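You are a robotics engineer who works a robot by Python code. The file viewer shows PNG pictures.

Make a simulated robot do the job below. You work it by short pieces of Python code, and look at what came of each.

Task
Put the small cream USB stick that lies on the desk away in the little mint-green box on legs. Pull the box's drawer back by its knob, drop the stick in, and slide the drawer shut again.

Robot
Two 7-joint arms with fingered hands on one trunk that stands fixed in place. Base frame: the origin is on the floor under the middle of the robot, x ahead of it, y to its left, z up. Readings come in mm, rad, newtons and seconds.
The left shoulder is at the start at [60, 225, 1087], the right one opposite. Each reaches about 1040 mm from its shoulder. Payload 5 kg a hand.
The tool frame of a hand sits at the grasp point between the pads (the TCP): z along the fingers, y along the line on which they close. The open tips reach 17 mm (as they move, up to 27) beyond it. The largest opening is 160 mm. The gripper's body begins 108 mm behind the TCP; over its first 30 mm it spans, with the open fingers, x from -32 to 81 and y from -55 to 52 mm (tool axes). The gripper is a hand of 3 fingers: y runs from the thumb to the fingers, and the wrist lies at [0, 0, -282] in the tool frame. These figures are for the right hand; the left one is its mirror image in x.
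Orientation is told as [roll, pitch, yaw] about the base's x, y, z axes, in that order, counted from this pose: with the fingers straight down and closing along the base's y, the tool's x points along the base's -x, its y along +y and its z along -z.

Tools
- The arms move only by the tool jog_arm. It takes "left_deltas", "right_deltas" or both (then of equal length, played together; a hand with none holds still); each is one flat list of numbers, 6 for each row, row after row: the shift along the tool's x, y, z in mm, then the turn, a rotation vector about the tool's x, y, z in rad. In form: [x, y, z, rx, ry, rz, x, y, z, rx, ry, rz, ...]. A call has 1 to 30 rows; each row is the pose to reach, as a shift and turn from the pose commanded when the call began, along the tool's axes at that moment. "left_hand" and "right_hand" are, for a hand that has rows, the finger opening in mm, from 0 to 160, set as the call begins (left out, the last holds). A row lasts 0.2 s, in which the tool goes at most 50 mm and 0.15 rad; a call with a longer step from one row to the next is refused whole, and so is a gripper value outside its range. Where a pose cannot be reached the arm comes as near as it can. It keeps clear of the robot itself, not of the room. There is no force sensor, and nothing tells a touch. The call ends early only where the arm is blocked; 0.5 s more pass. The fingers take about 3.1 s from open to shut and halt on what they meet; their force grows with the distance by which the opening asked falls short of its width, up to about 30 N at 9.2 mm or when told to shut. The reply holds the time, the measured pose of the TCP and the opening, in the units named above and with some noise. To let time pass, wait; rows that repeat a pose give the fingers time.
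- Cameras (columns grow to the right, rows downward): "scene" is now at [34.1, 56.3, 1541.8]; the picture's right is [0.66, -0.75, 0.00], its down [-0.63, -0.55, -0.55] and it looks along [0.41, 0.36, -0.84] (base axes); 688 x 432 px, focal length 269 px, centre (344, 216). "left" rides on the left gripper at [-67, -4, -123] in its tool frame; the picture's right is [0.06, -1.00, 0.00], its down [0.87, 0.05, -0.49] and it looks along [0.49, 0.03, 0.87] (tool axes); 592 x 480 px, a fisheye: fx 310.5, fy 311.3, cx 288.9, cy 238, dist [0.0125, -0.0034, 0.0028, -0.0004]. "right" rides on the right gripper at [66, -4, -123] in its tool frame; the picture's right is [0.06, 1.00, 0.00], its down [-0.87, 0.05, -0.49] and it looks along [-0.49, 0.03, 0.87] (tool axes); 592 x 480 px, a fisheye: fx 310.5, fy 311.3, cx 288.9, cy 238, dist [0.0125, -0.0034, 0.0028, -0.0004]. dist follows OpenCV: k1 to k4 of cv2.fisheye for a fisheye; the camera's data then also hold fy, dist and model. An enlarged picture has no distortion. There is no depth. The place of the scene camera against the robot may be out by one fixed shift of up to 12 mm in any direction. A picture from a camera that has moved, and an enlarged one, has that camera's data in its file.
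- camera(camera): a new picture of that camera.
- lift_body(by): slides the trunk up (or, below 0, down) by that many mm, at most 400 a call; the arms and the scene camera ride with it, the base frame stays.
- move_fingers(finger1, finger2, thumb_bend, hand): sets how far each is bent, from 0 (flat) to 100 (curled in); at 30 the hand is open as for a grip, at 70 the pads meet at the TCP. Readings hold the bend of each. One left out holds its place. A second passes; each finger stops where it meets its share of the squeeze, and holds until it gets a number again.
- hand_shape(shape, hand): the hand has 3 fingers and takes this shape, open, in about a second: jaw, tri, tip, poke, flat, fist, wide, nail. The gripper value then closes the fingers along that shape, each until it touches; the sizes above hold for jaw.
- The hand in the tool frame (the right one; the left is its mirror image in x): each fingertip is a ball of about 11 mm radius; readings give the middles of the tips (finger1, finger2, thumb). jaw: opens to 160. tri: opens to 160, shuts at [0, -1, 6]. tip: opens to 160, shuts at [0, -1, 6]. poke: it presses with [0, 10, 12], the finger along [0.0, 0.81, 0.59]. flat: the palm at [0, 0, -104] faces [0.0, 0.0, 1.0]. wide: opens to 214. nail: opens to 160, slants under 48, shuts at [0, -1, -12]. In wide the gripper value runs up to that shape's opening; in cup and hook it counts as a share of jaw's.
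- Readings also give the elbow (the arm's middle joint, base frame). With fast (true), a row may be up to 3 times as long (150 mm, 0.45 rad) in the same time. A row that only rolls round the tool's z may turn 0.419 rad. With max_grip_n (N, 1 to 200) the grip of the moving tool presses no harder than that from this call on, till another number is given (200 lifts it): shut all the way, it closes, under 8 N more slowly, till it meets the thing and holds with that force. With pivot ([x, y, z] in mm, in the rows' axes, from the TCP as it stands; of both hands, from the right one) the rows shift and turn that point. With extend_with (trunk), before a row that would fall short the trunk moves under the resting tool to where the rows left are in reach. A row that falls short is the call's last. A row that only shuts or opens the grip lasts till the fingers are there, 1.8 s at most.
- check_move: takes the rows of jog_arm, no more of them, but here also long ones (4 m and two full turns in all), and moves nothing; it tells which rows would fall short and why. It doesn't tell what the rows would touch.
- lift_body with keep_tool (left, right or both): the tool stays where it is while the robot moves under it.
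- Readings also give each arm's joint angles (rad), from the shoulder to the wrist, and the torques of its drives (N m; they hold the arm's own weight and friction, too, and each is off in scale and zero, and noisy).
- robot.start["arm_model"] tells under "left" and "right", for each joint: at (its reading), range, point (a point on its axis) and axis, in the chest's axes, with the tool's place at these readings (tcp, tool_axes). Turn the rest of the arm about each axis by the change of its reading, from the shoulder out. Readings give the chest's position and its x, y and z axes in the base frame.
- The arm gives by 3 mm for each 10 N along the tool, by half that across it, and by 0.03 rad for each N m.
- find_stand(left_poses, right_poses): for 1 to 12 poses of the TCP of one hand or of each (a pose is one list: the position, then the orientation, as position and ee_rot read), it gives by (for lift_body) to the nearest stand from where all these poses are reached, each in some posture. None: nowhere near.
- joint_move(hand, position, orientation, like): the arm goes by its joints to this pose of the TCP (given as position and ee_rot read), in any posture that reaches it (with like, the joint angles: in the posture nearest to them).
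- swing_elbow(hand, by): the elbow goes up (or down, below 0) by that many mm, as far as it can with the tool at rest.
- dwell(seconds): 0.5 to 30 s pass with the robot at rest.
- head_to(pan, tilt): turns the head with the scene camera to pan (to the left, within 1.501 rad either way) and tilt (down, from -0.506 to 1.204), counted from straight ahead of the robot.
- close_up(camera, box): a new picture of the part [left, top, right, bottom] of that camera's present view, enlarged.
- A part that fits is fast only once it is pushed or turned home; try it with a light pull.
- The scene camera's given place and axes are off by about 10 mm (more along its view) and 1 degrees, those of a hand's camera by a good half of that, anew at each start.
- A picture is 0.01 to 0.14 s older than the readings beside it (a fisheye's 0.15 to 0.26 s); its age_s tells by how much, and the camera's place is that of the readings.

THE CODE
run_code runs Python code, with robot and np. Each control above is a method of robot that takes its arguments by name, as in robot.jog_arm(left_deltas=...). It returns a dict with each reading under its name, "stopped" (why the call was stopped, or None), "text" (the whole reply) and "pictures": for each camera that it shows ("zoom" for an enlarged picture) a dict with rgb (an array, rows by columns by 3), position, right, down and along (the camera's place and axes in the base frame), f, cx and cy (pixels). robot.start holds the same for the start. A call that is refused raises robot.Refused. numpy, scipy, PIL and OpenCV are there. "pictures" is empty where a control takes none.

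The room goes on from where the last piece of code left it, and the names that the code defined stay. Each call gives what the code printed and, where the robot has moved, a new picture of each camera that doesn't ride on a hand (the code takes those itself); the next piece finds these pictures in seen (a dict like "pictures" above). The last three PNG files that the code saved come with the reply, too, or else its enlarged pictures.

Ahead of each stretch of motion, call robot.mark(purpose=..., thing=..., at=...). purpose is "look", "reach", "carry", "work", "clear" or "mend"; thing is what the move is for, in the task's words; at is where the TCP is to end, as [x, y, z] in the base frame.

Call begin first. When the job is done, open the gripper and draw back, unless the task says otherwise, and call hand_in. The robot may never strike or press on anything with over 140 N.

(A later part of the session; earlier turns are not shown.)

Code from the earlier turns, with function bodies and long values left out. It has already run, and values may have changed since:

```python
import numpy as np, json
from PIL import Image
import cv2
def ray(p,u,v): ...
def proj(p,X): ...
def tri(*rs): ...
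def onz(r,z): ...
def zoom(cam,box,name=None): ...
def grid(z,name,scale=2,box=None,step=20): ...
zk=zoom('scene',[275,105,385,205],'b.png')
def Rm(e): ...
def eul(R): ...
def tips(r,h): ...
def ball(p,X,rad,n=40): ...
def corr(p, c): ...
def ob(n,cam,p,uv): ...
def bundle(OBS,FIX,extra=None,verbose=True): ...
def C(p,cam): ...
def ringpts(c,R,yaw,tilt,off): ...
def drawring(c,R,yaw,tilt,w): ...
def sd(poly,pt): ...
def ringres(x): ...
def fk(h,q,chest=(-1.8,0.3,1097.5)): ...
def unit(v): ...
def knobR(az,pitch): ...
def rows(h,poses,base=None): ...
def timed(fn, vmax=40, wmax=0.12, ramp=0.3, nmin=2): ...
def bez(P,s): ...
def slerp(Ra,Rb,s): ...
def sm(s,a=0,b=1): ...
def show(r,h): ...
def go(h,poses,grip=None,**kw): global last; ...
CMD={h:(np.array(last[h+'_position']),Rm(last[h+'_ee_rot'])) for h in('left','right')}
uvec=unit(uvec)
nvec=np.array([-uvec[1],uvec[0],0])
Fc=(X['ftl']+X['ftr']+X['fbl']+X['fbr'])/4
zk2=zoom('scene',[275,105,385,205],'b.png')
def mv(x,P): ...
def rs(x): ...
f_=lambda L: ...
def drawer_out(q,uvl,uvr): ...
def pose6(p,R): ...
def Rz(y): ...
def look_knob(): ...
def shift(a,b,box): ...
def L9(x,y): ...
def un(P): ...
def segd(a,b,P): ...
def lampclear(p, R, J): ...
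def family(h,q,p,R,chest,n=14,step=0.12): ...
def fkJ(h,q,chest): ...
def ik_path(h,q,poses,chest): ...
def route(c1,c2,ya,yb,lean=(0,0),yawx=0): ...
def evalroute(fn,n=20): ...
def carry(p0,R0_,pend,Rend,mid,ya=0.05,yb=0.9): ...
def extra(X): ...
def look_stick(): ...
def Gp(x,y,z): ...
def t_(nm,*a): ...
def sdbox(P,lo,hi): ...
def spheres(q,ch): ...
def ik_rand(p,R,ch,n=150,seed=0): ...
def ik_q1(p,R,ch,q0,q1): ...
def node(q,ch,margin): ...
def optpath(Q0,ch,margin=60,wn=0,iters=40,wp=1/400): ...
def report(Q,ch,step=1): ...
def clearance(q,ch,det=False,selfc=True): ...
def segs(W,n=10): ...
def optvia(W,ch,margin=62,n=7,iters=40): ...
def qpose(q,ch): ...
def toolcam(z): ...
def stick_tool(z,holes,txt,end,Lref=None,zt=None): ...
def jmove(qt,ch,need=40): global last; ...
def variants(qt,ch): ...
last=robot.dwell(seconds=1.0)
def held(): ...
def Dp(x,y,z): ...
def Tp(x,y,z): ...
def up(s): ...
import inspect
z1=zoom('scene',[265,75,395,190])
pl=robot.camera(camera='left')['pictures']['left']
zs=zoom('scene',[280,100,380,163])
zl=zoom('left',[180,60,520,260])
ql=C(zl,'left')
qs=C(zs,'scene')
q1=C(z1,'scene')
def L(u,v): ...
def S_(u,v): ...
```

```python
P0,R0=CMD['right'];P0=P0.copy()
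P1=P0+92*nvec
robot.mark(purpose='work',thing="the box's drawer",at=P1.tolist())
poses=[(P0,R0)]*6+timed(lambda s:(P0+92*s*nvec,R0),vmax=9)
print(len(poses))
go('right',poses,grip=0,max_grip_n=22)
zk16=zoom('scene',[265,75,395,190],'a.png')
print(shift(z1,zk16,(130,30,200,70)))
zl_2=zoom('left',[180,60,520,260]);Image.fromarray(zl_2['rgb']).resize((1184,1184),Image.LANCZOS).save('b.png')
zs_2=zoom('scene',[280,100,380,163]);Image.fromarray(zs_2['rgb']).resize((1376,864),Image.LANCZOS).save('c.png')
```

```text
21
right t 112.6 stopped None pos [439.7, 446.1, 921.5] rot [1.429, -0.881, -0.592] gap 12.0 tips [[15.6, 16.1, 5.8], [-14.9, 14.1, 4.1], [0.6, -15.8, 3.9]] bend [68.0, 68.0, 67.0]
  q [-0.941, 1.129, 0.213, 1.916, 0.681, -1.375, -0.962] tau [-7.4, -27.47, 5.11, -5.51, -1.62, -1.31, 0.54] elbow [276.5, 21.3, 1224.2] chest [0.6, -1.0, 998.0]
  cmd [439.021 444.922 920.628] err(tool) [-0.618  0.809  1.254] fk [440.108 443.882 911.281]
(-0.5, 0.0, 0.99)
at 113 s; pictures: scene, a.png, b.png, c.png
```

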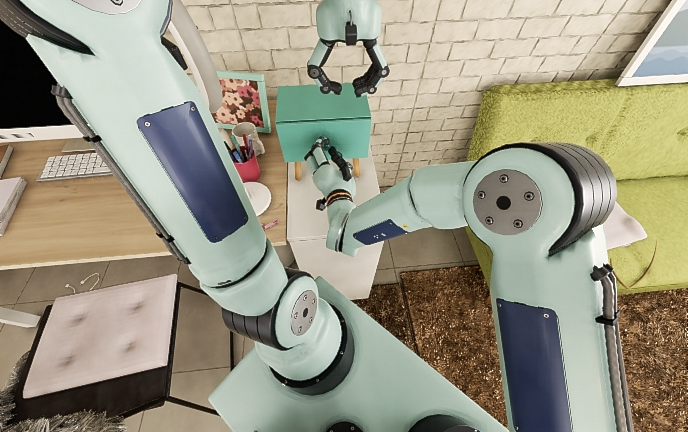

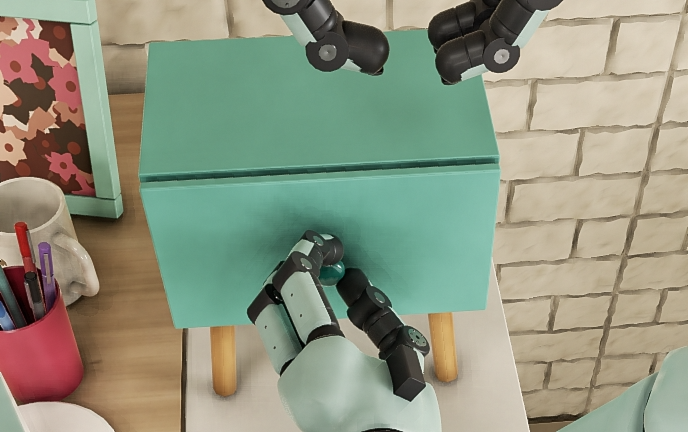

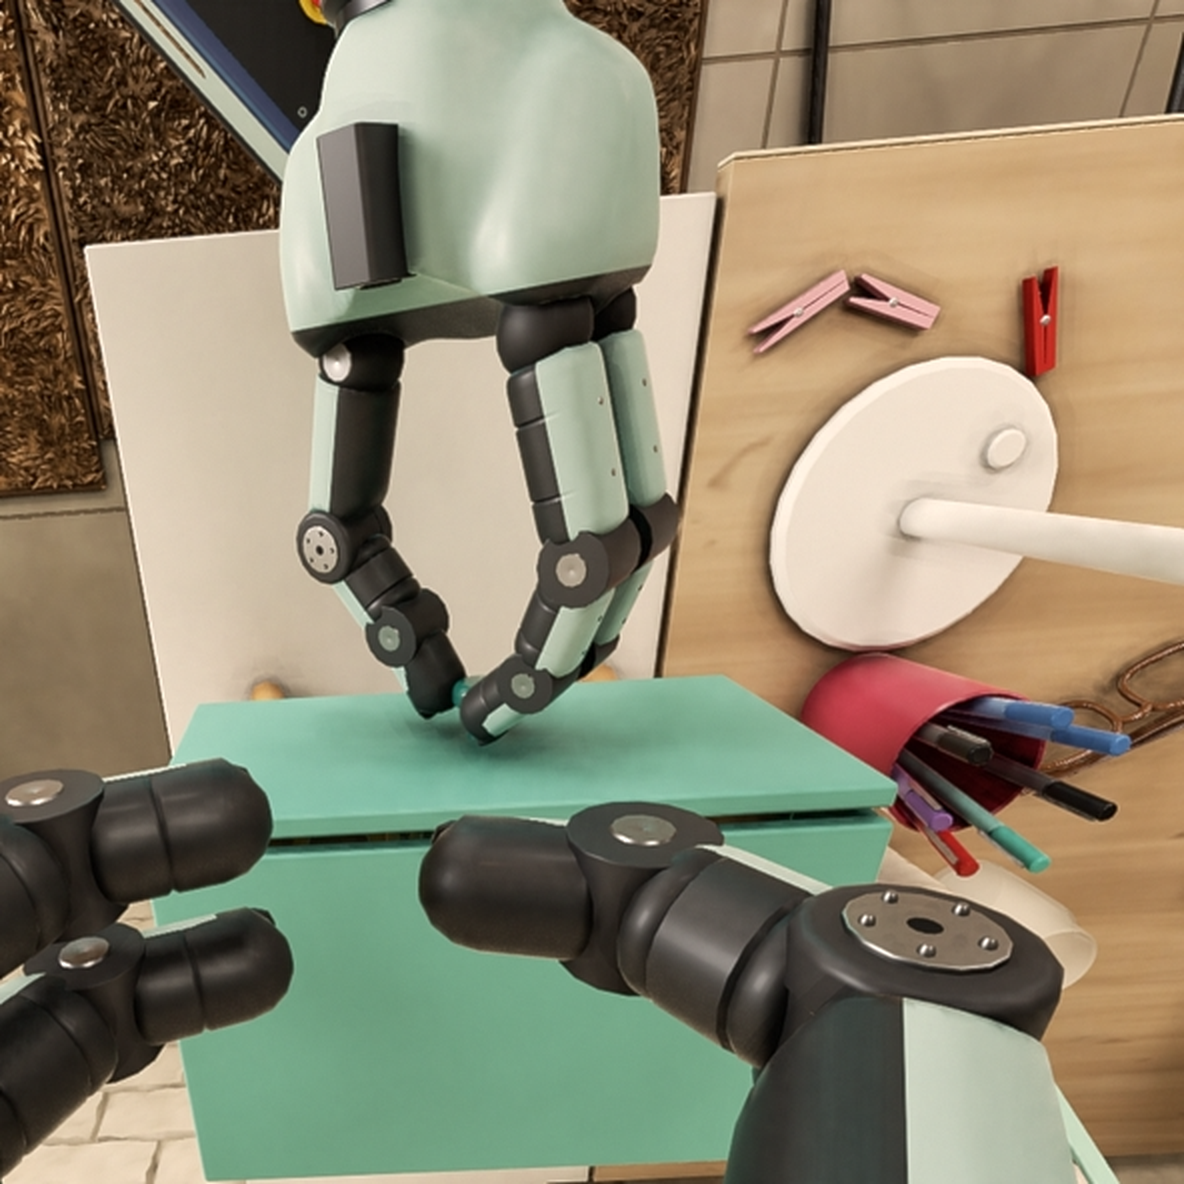

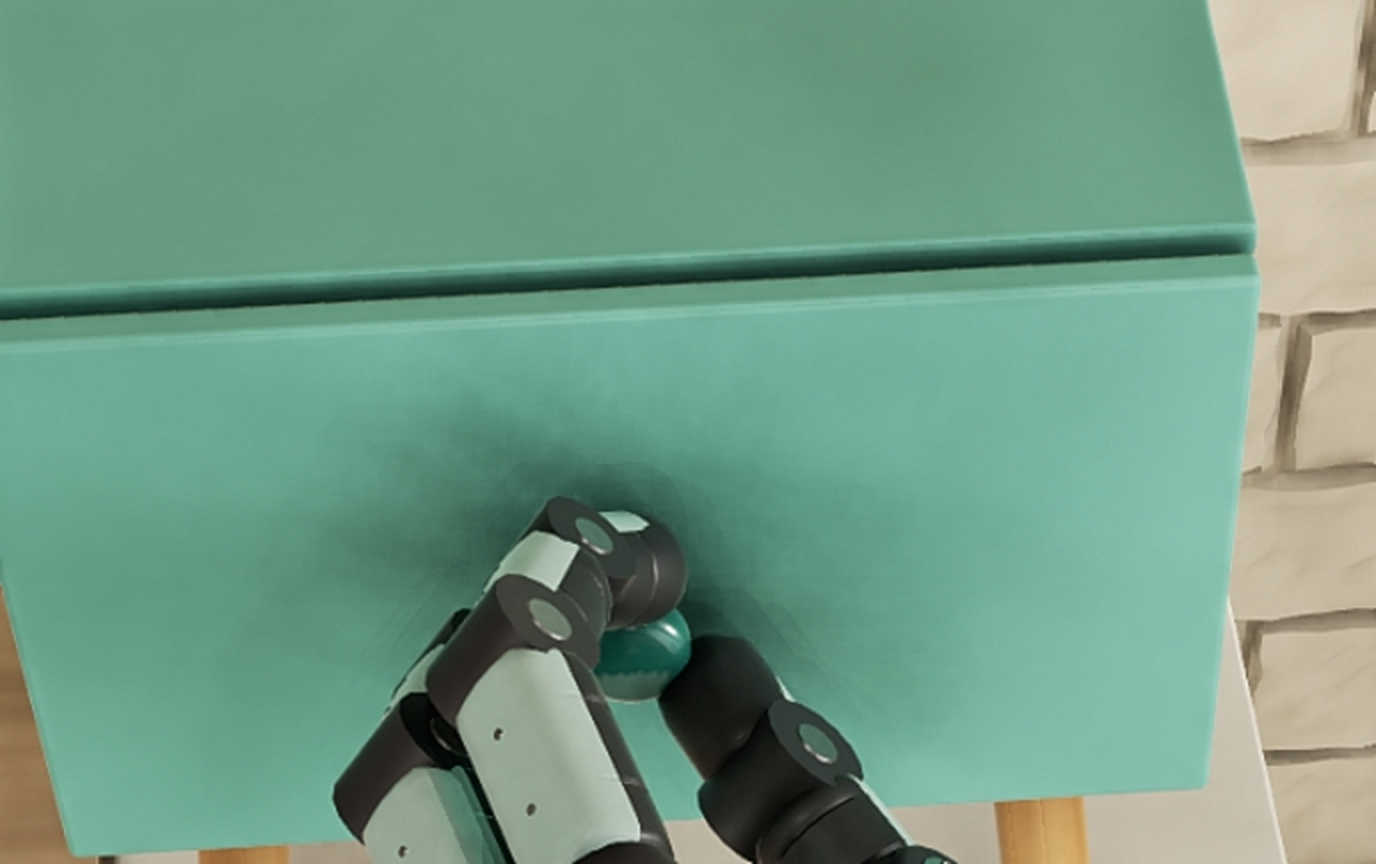

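```python
zg=zoom('left',[245,205,345,245]);Image.fromarray(zg['rgb']).resize((1184,1184),Image.LANCZOS).save('a.png')
qg=C(zg,'left')
def prof(z,cam,u,ns,zz):
    q=C(z,cam);g=cv2.cvtColor(z['rgb'],cv2.COLOR_RGB2GRAY).astype(np.float32)
    out=[]
    for n in ns:
        vals=[]
        for du in np.linspace(-6,6,13):
            X=Fc+(u+du)*uvec+n*nvec;X[2]=zz;p=proj(q,X);vals.append(cv2.getRectSubPix(g,(1,1),(float(p[0]),float(p[1])))[0,0])
        out.append(np.mean(vals))
    return np.array(out)
ns=np.arange(-16,14,1.0)
np.set_printoptions(linewidth=250)
print(ns.astype(int))
print('left ',prof(zg,'left',55,ns,991).round().astype(int))
print('leftL',prof(zl_2,'left',-100,ns,991).round().astype(int))
for nm,z in (('now',zk16),('open',z1),('orig zk',zk),('zk2',zk2)):
    print(nm,prof(z,'scene',60,ns,991).round().astype(int))
Image.fromarray(zk['rgb']).resize((1376,864),Image.LANCZOS).save('b.png')
```

```text
[-16 -15 -14 -13 -12 -11 -10  -9  -8  -7  -6  -5  -4  -3  -2  -1   0   1   2   3   4   5   6   7   8   9  10  11  12  13]
left  [182 183 183 178 173 153 154 156 157 158 146  47  25  23  51  72 111 165 177 158 159 158 157 157 157 156 156 156 155 155]
leftL [172 172 172 171 170 170 172 160 143 143 142 141 140 118  42  10  15  57  72  94 147 157 145 145 146 146 145 146 146 146]
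now [159 159 159 168 168 168 156 137 136 137 139 142 133  72  48  57  60  60  70  98 119 159 154 140 139 140 140 140 141 141]
open [101 100  98  96  95  96  96  97  96  96  96  91 104 141 157 155 155 156 156 159 167 166 169 151 141 142 143 144 144 144]
orig zk [180 180 180 180 180 179 179 180 186 181 170 145 140 140 141 140 133  94  79  84 114 143 183 157 146 148 148 147 147 147]
zk2 [159 159 159 158 158 158 158 158 158 158 158 158 158 158 158 159 159 159 160 160 161 161 163 173 171 170 146 139 140 140]
at 113 s; pictures: a.png, b.png
```

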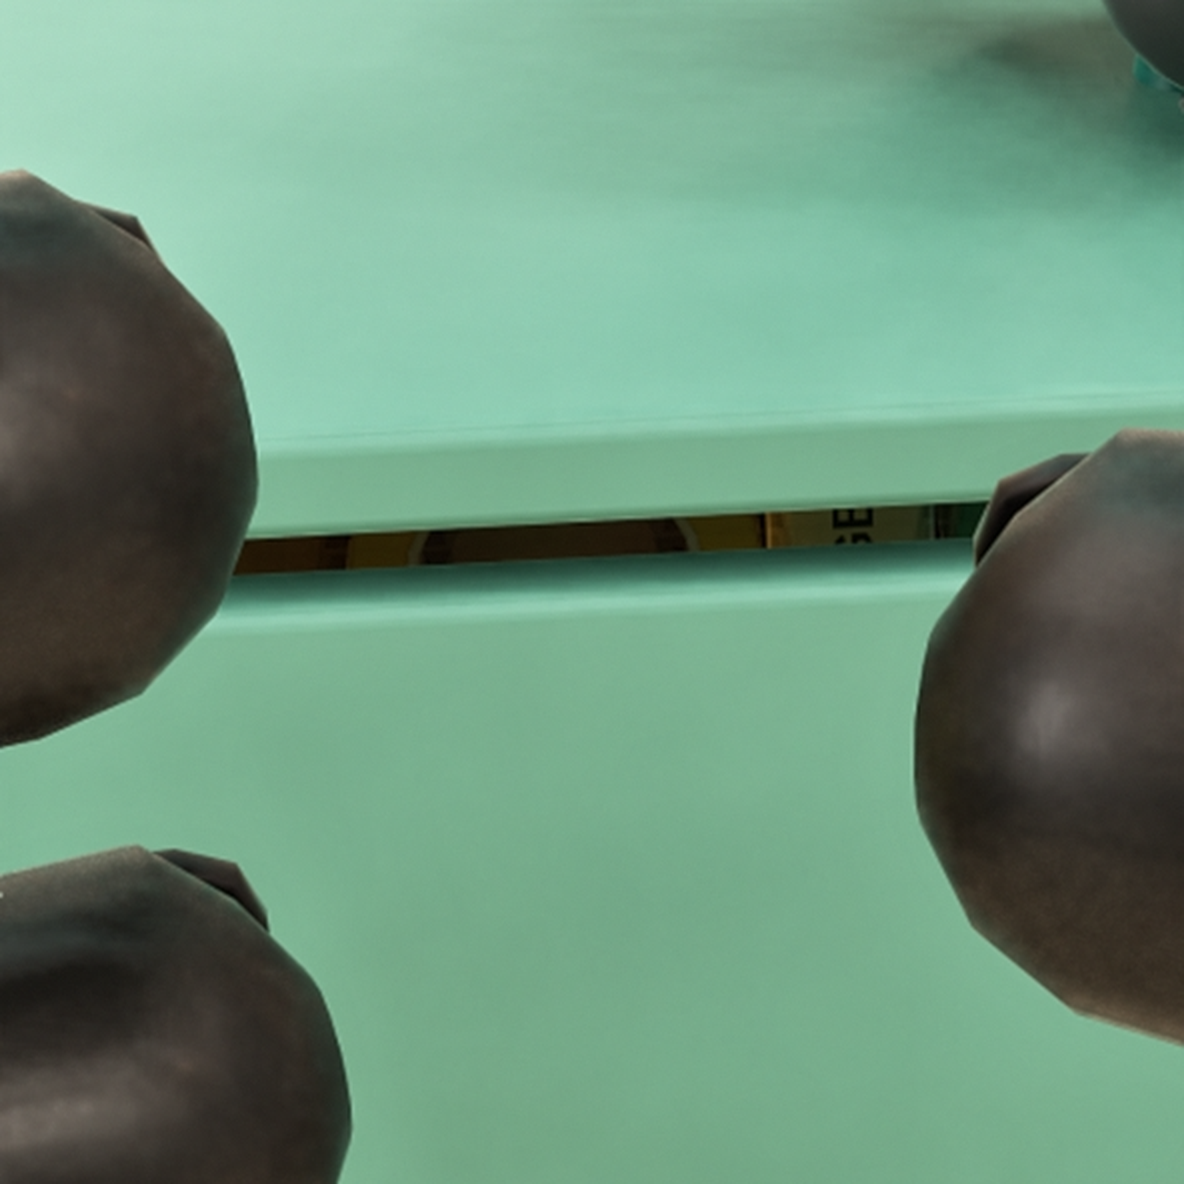

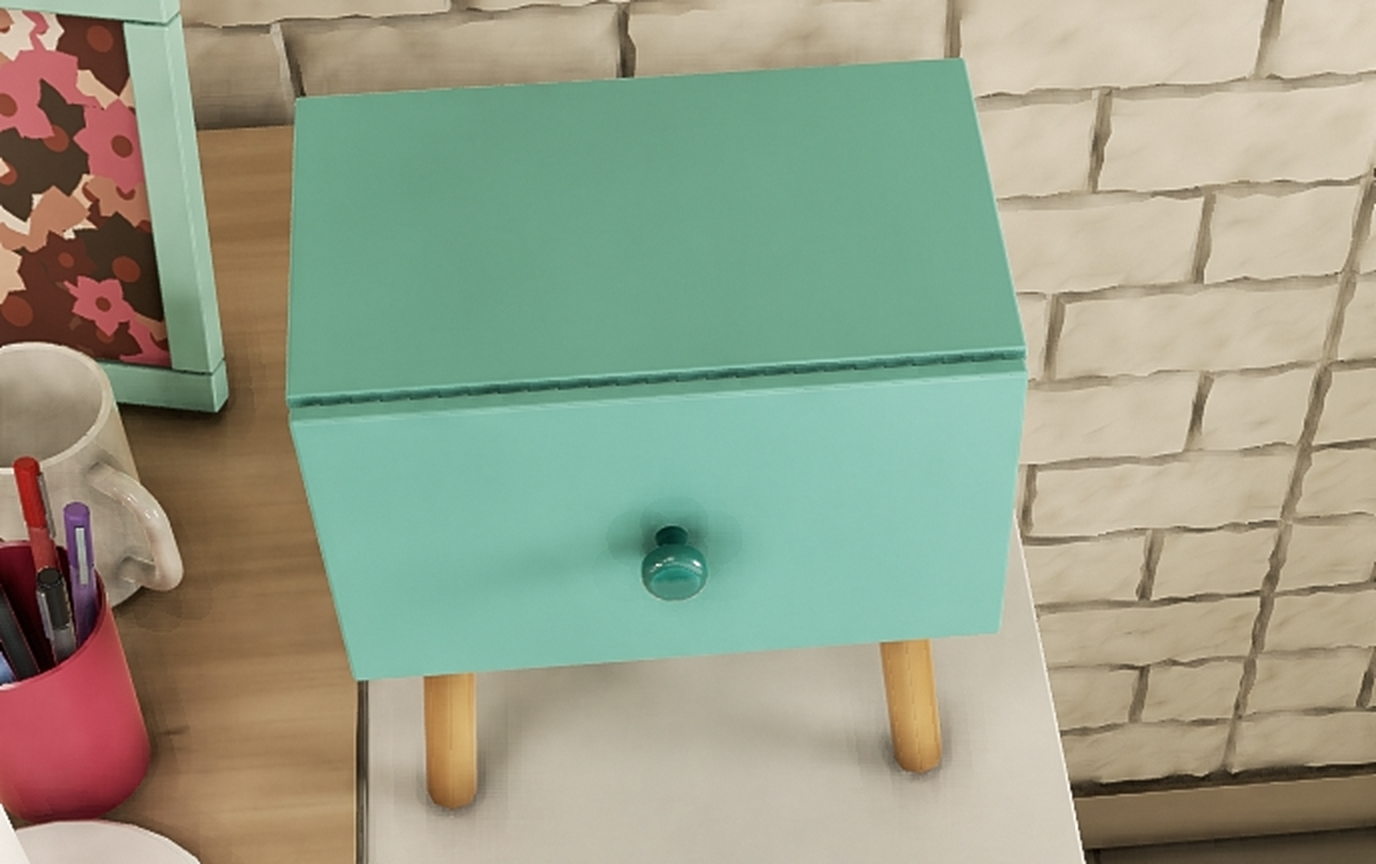

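```python
P2=P1+4.0*nvec
robot.mark(purpose='work',thing="the box's drawer",at=P2.tolist())
go('right',[(P1+a*nvec,R0) for a in (1.5,3.0,4.0)])
zk17=zoom('scene',[265,75,395,190],'b.png')
print(shift(zk16,zk17,(130,30,200,70)),shift(z1,zk17,(130,30,200,70)))
zg2=zoom('left',[245,205,345,245]);Image.fromarray(zg2['rgb']).resize((1184,1184),Image.LANCZOS).save('a.png')
zl_3=zoom('left',[180,60,520,260])
print(ns.astype(int))
print('left ',prof(zg2,'left',55,ns,991).round().astype(int))
print('leftL',prof(zl_3,'left',-100,ns,991).round().astype(int))
for nm,z in (('now',zk17),('before',zk16),('orig zk',zk)):
    print(nm,prof(z,'scene',60,ns,991).round().astype(int))
```

```text
right t 113.4 stopped None pos [440.1, 448.0, 924.1] rot [1.427, -0.881, -0.589] gap 11.9 tips [[15.6, 16.1, 5.8], [-14.9, 14.1, 4.1], [0.6, -15.8, 3.9]] bend [68.0, 68.0, 67.0]
  q [-0.942, 1.131, 0.211, 1.904, 0.677, -1.361, -0.969] tau [-6.6, -29.39, 3.95, -6.8, -1.46, -1.42, 0.48] elbow [276.6, 20.1, 1220.8] chest [0.3, -1.0, 998.0]
  cmd [441.811 447.789 920.628] err(tool) [-1.703  3.251 -1.248] fk [442.032 446.718 911.781]
(0.0, 0.0, 0.99) (-0.25, 0.0, 0.97)
[-16 -15 -14 -13 -12 -11 -10  -9  -8  -7  -6  -5  -4  -3  -2  -1   0   1   2   3   4   5   6   7   8   9  10  11  12  13]
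left  [180 180 180 181 182 182 180 158 153 154 155 156 156  79  13  75 157 182 162 158 157 157 157 157 156 156 156 155 155 155]
leftL [169 169 170 169 169 169 169 168 167 170 167 146 139 138 137 134 121  63  45  61 130 156 144 142 143 144 143 143 143 144]
now [159 159 159 159 158 159 169 167 169 154 137 135 136 134 132 114  78  69  79  98 124 161 150 137 138 139 140 140 140 140]
before [159 159 159 168 168 168 156 137 136 137 139 142 133  72  48  57  60  60  70  98 119 159 154 140 139 140 140 140 141 141]
orig zk [180 180 180 180 180 179 179 180 186 181 170 145 140 140 141 140 133  94  79  84 114 143 183 157 146 148 148 147 147 147]
at 113 s; pictures: scene, b.png, a.png
```

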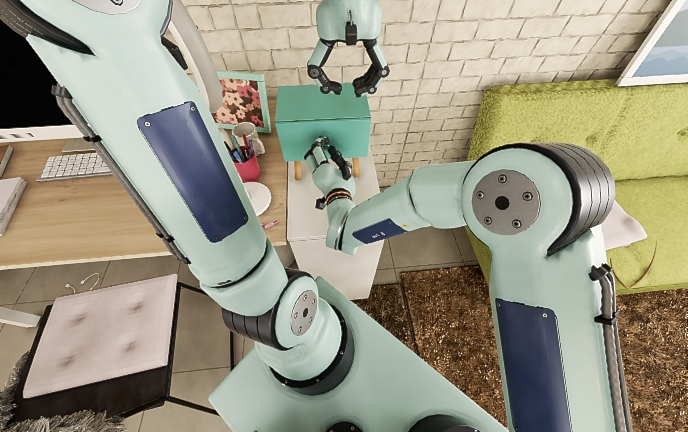

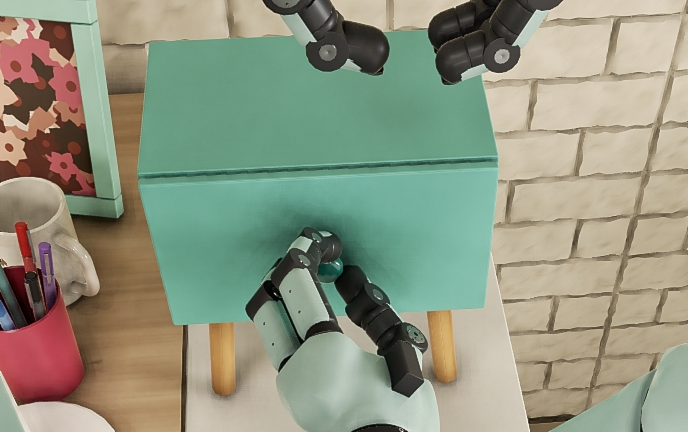

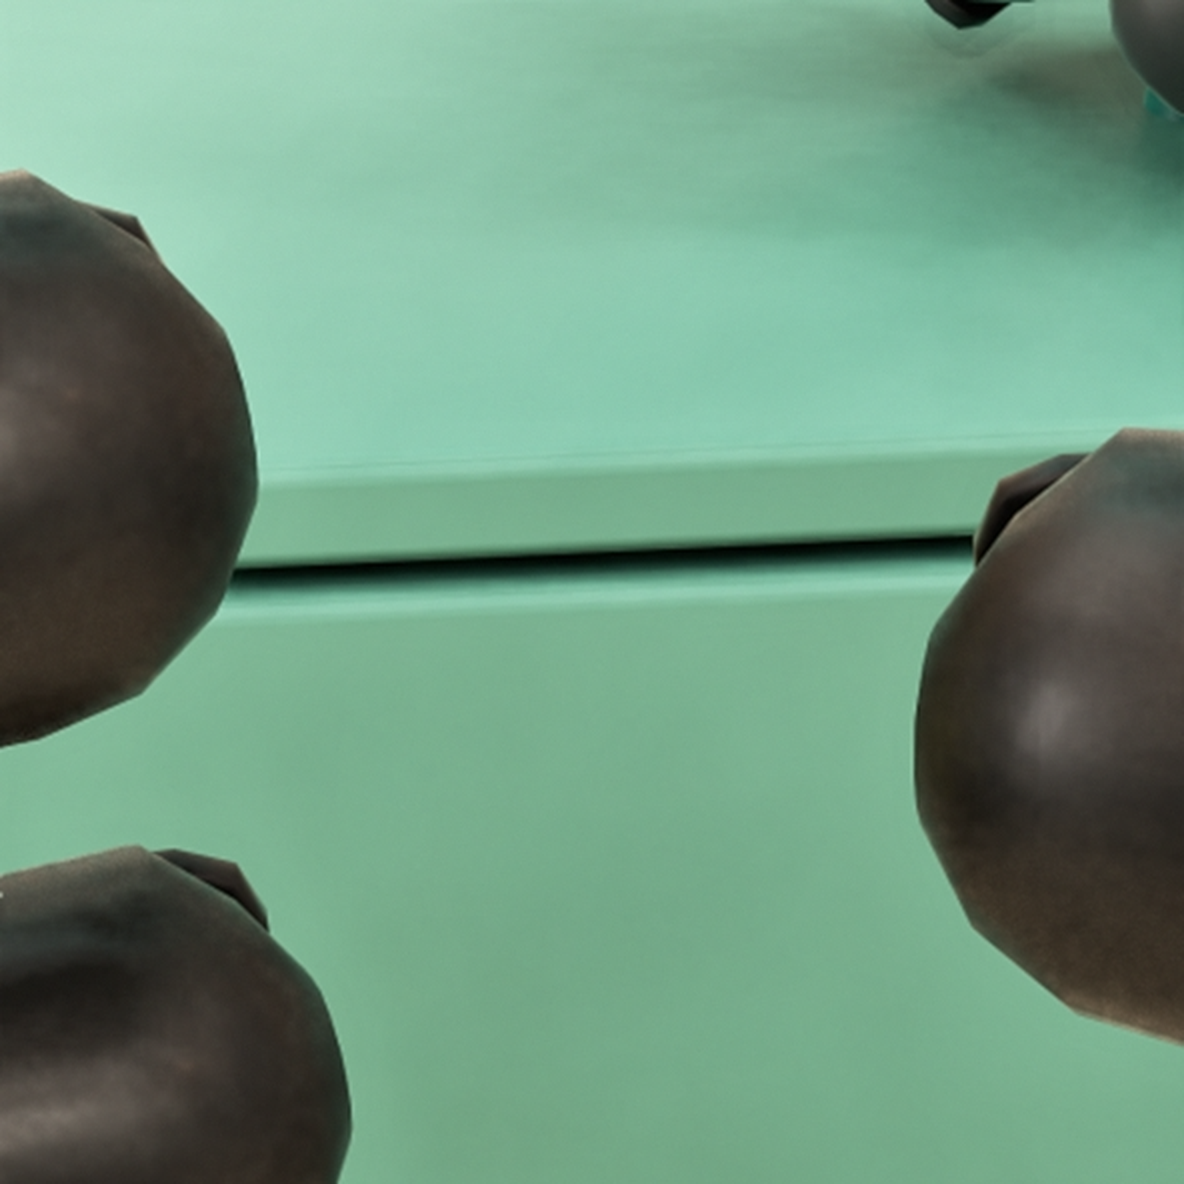

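```python
print(CMD['left'], last['left_position'], last['left_joint angles'], last['left_elbow'])
PR_=P2-130*nvec
pr=timed(lambda s:(P2+(PR_-P2)*s,R0),vmax=30)
print(len(pr))
print(robot.check_move(right_deltas=rows('right',pr))['text'])
```

```text
(array([ 465.52 ,  396.894, 1095.   ]), array([[ 0.705,  0.71 ,  0.   ],
       [ 0.71 , -0.705,  0.   ],
       [ 0.   ,  0.   , -1.   ]])) [465.9, 396.6, 1093.7] [0.328, 0.031, 0.255, 1.607, -0.913, 1.789, -1.384] [111.9, 367.8, 1360.0]
7
every row is in reach
right fingertips at the last pose, as now bent (base frame): [[339.0, 375.0, 910.0], [355.0, 362.0, 932.0], [363.0, 350.0, 901.0]]
at 113 s; pictures: scene
```

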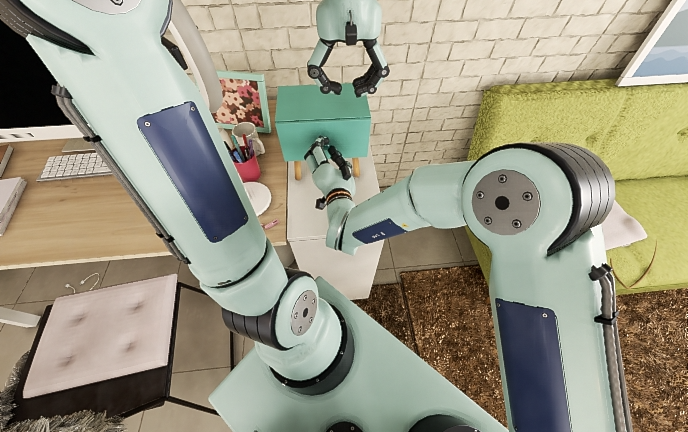

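```python
PL0,RL0=CMD['left'];PL0=PL0.copy()
PL_=PL0+np.array([0,0,45.])-20*nvec+10*uvec
n=len(pr)
plf=[(PL0+(PL_-PL0)*np.linalg.norm(p-P2)/130,RL0) for p,_ in pr]
for (q,J),(p,R) in zip(ik_path('left',last['left_joint angles'],plf,last['chest position']),plf):
    print(p.round(),lampclear(p,R,J),q.round(2),J[3].round())
print(robot.check_move(left_deltas=rows('left',plf),right_deltas=rows('right',pr))['text'])
```

```text
[ 465.  396. 1097.] [171. 191.  81. 118.] [ 0.33  0.03  0.26  1.6  -0.92  1.8  -1.39] [ 111.  367. 1371.]
[ 464.  392. 1104.] [171. 192.  84. 119.] [ 0.32  0.03  0.26  1.59 -0.93  1.83 -1.39] [ 110.  366. 1371.]
[ 463.  388. 1113.] [172. 194.  87. 120.] [ 0.31  0.02  0.27  1.57 -0.95  1.86 -1.4 ] [ 109.  365. 1372.]
[ 461.  384. 1122.] [172. 196.  91. 122.] [ 0.3   0.02  0.28  1.56 -0.96  1.89 -1.4 ] [ 108.  364. 1372.]
[ 460.  380. 1131.] [172. 198.  94. 123.] [ 0.29  0.02  0.29  1.54 -0.98  1.92 -1.41] [ 107.  363. 1373.]
[ 459.  377. 1138.] [173. 200.  97. 123.] [ 0.28  0.02  0.29  1.53 -0.99  1.95 -1.42] [ 107.  363. 1373.]
[ 459.  376. 1140.] [173. 200.  98. 123.] [ 0.28  0.02  0.3   1.52 -1.    1.96 -1.42] [ 107.  363. 1373.]
every row is in reach
left fingertips at the last pose, as now bent (base frame): [[464.0, 349.0, 1141.0], [485.0, 371.0, 1140.0], [442.0, 392.0, 1142.0]]
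right fingertips at the last pose, as now bent (base frame): [[339.0, 375.0, 910.0], [355.0, 362.0, 932.0], [363.0, 350.0, 901.0]]
at 113 s; pictures: scene
```

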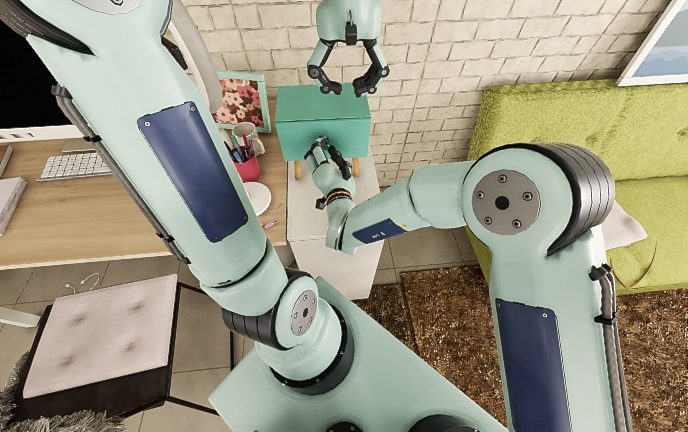

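```python
robot.mark(purpose='clear',thing="the drawer's knob",at=PR_.tolist())
H=5
last=robot.jog_arm(left_deltas=rows('left',[(PL0,RL0)]*H+plf),right_deltas=rows('right',[(P2,R0)]*H+pr),right_hand=60)
CMD['left']=(PL_,RL0);CMD['right']=(PR_,R0)
show(last,'right');show(last,'left')
zk18=zoom('scene',[265,75,395,190]);Image.fromarray(zk18['rgb']).resize((1376,864),Image.LANCZOS).save('b.png')
print(shift(zk17,zk18,(130,30,200,70)),shift(z1,zk18,(130,30,200,70)))
zl_4=zoom('left',[180,100,520,300]);Image.fromarray(zl_4['rgb']).resize((1184,1184),Image.LANCZOS).save('a.png')
prr=robot.camera(camera='right')['pictures']['right'];Image.fromarray(prr['rgb']).save('c.png')
print(ns.astype(int))
print('left ',prof(zl_4,'left',60,ns,991).round().astype(int))
print('leftL',prof(zl_4,'left',-100,ns,991).round().astype(int))
for nm,z in (('now',zk18),('before',zk17),('orig zk',zk)):
    print(nm,prof(z,'scene',60,ns,991).round().astype(int))
```

```text
right t 120.0 stopped None pos [352.3, 355.4, 922.0] rot [1.426, -0.881, -0.587] gap 59.9 tips [[14.5, 40.5, 5.0], [-14.4, 40.1, 5.4], [-0.6, -42.1, 5.8]] bend [55.0, 55.0, 55.0]
  q [-0.166, 1.796, 1.164, 2.29, 0.613, -2.032, -1.829] tau [-7.24, -20.84, 10.23, 2.64, -1.97, -0.78, 0.53] elbow [436.2, -95.6, 920.5] chest [0.4, -1.0, 997.7]
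  cmd [351.148 354.621 920.628] err(tool) [-1.395  0.643  1.208] fk [352.042 354.32  911.26 ]
left t 120.0 stopped None pos [457.6, 374.9, 1140.8] rot [0.005, -0.002, -2.352] gap 23.1 tips [[-15.3, 21.7, -12.0], [15.3, 22.2, -10.9], [-0.1, -24.8, -13.3]] bend [70.0, 70.0, 55.0]
  q [0.365, 0.019, 0.382, 1.522, -0.995, 1.958, -1.415] tau [-4.85, -13.87, 4.21, -8.4, 0.16, -0.12, -0.08] elbow [104.1, 361.8, 1360.4] chest [0.4, -1.0, 997.7]
  cmd [ 458.738  375.587 1140.   ] err(tool) [-1.289 -0.324 -0.8  ] fk [ 458.91   374.364 1129.849]
(0.0, -0.75, 0.98) (-0.25, -0.5, 0.96)
[-16 -15 -14 -13 -12 -11 -10  -9  -8  -7  -6  -5  -4  -3  -2  -1   0   1   2   3   4   5   6   7   8   9  10  11  12  13]
left  [213 212 212 212 213 218 203 173 169 169 168 167 137  70  71 116 196 202 177 176 177 177 177 176 176 176 177 176 176 176]
leftL [199 199 199 199 199 199 198 197 196 198 196 174 161 160 158 155 146  87  57  72 135 184 170 165 167 168 167 166 167 168]
now [174 174 174 174 174 176 186 181 179 157 140 140 140 137 136 114  83  80  94 117 142 172 153 142 143 144 144 145 145 145]
before [159 159 159 159 158 159 169 167 169 154 137 135 136 134 132 114  78  69  79  98 124 161 150 137 138 139 140 140 140 140]
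orig zk [180 180 180 180 180 179 179 180 186 181 170 145 140 140 141 140 133  94  79  84 114 143 183 157 146 148 148 147 147 147]
at 120 s; pictures: scene, b.png, a.png, c.png
```

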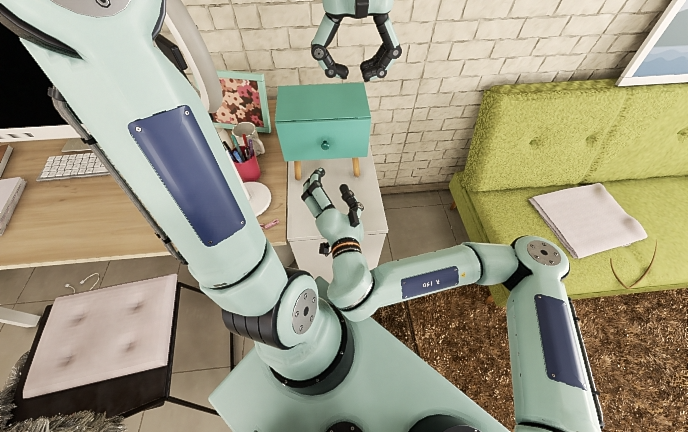

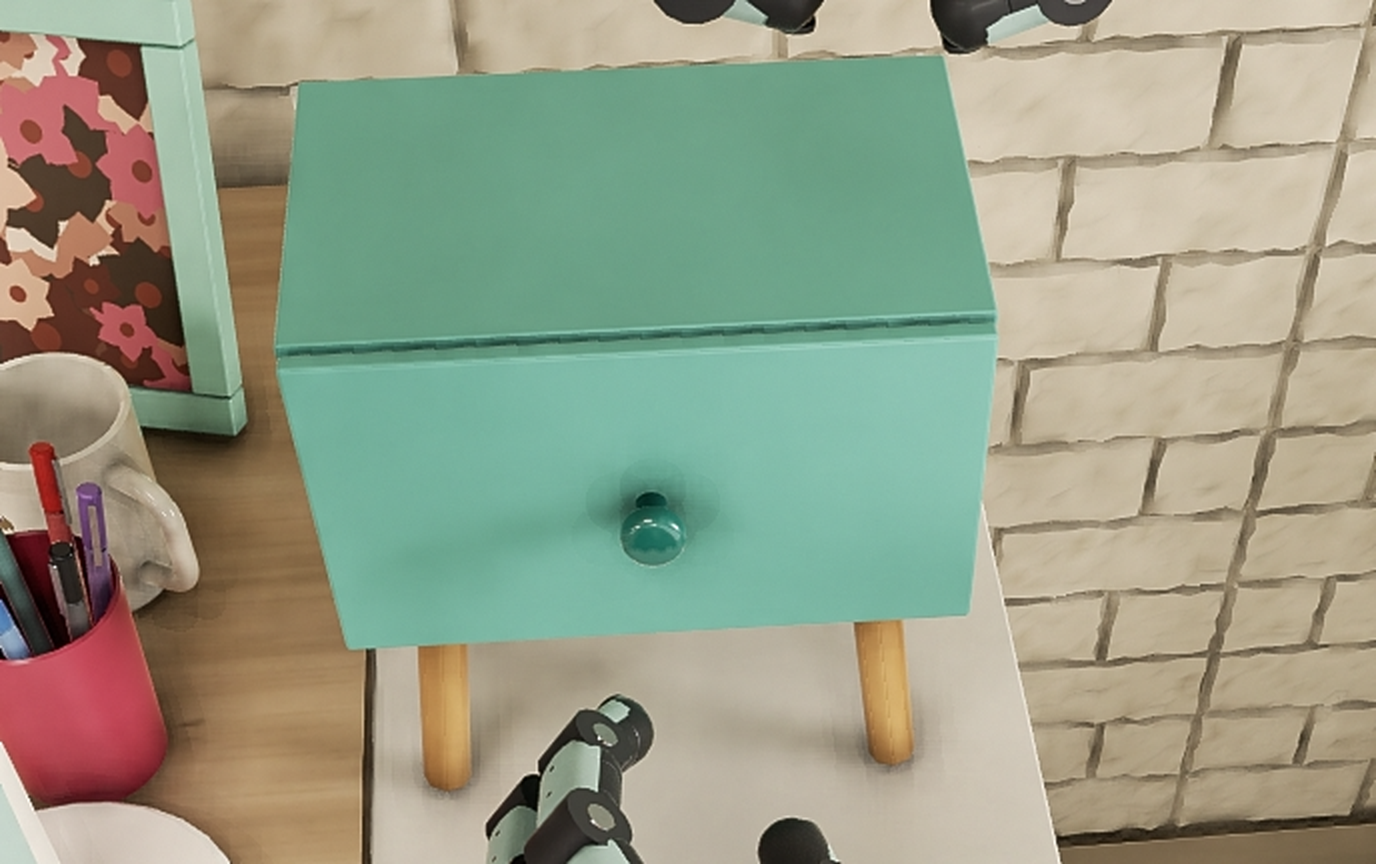

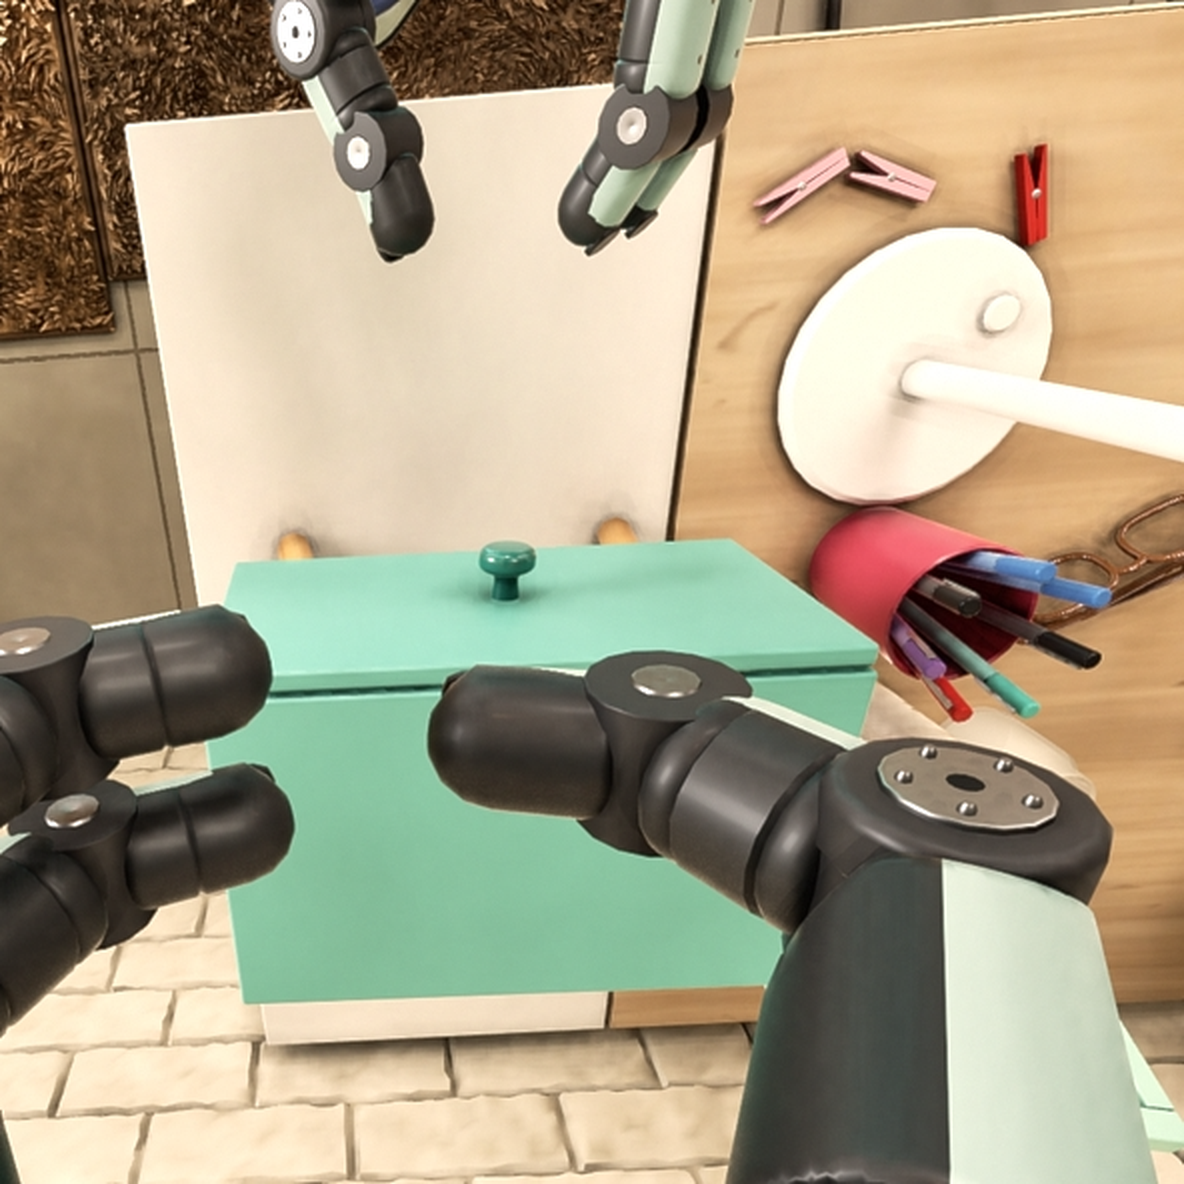

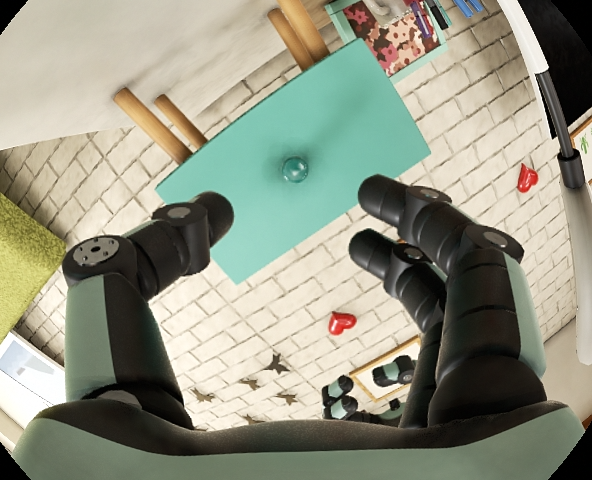

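Request:
hand_in()

```text
Handed in.
```

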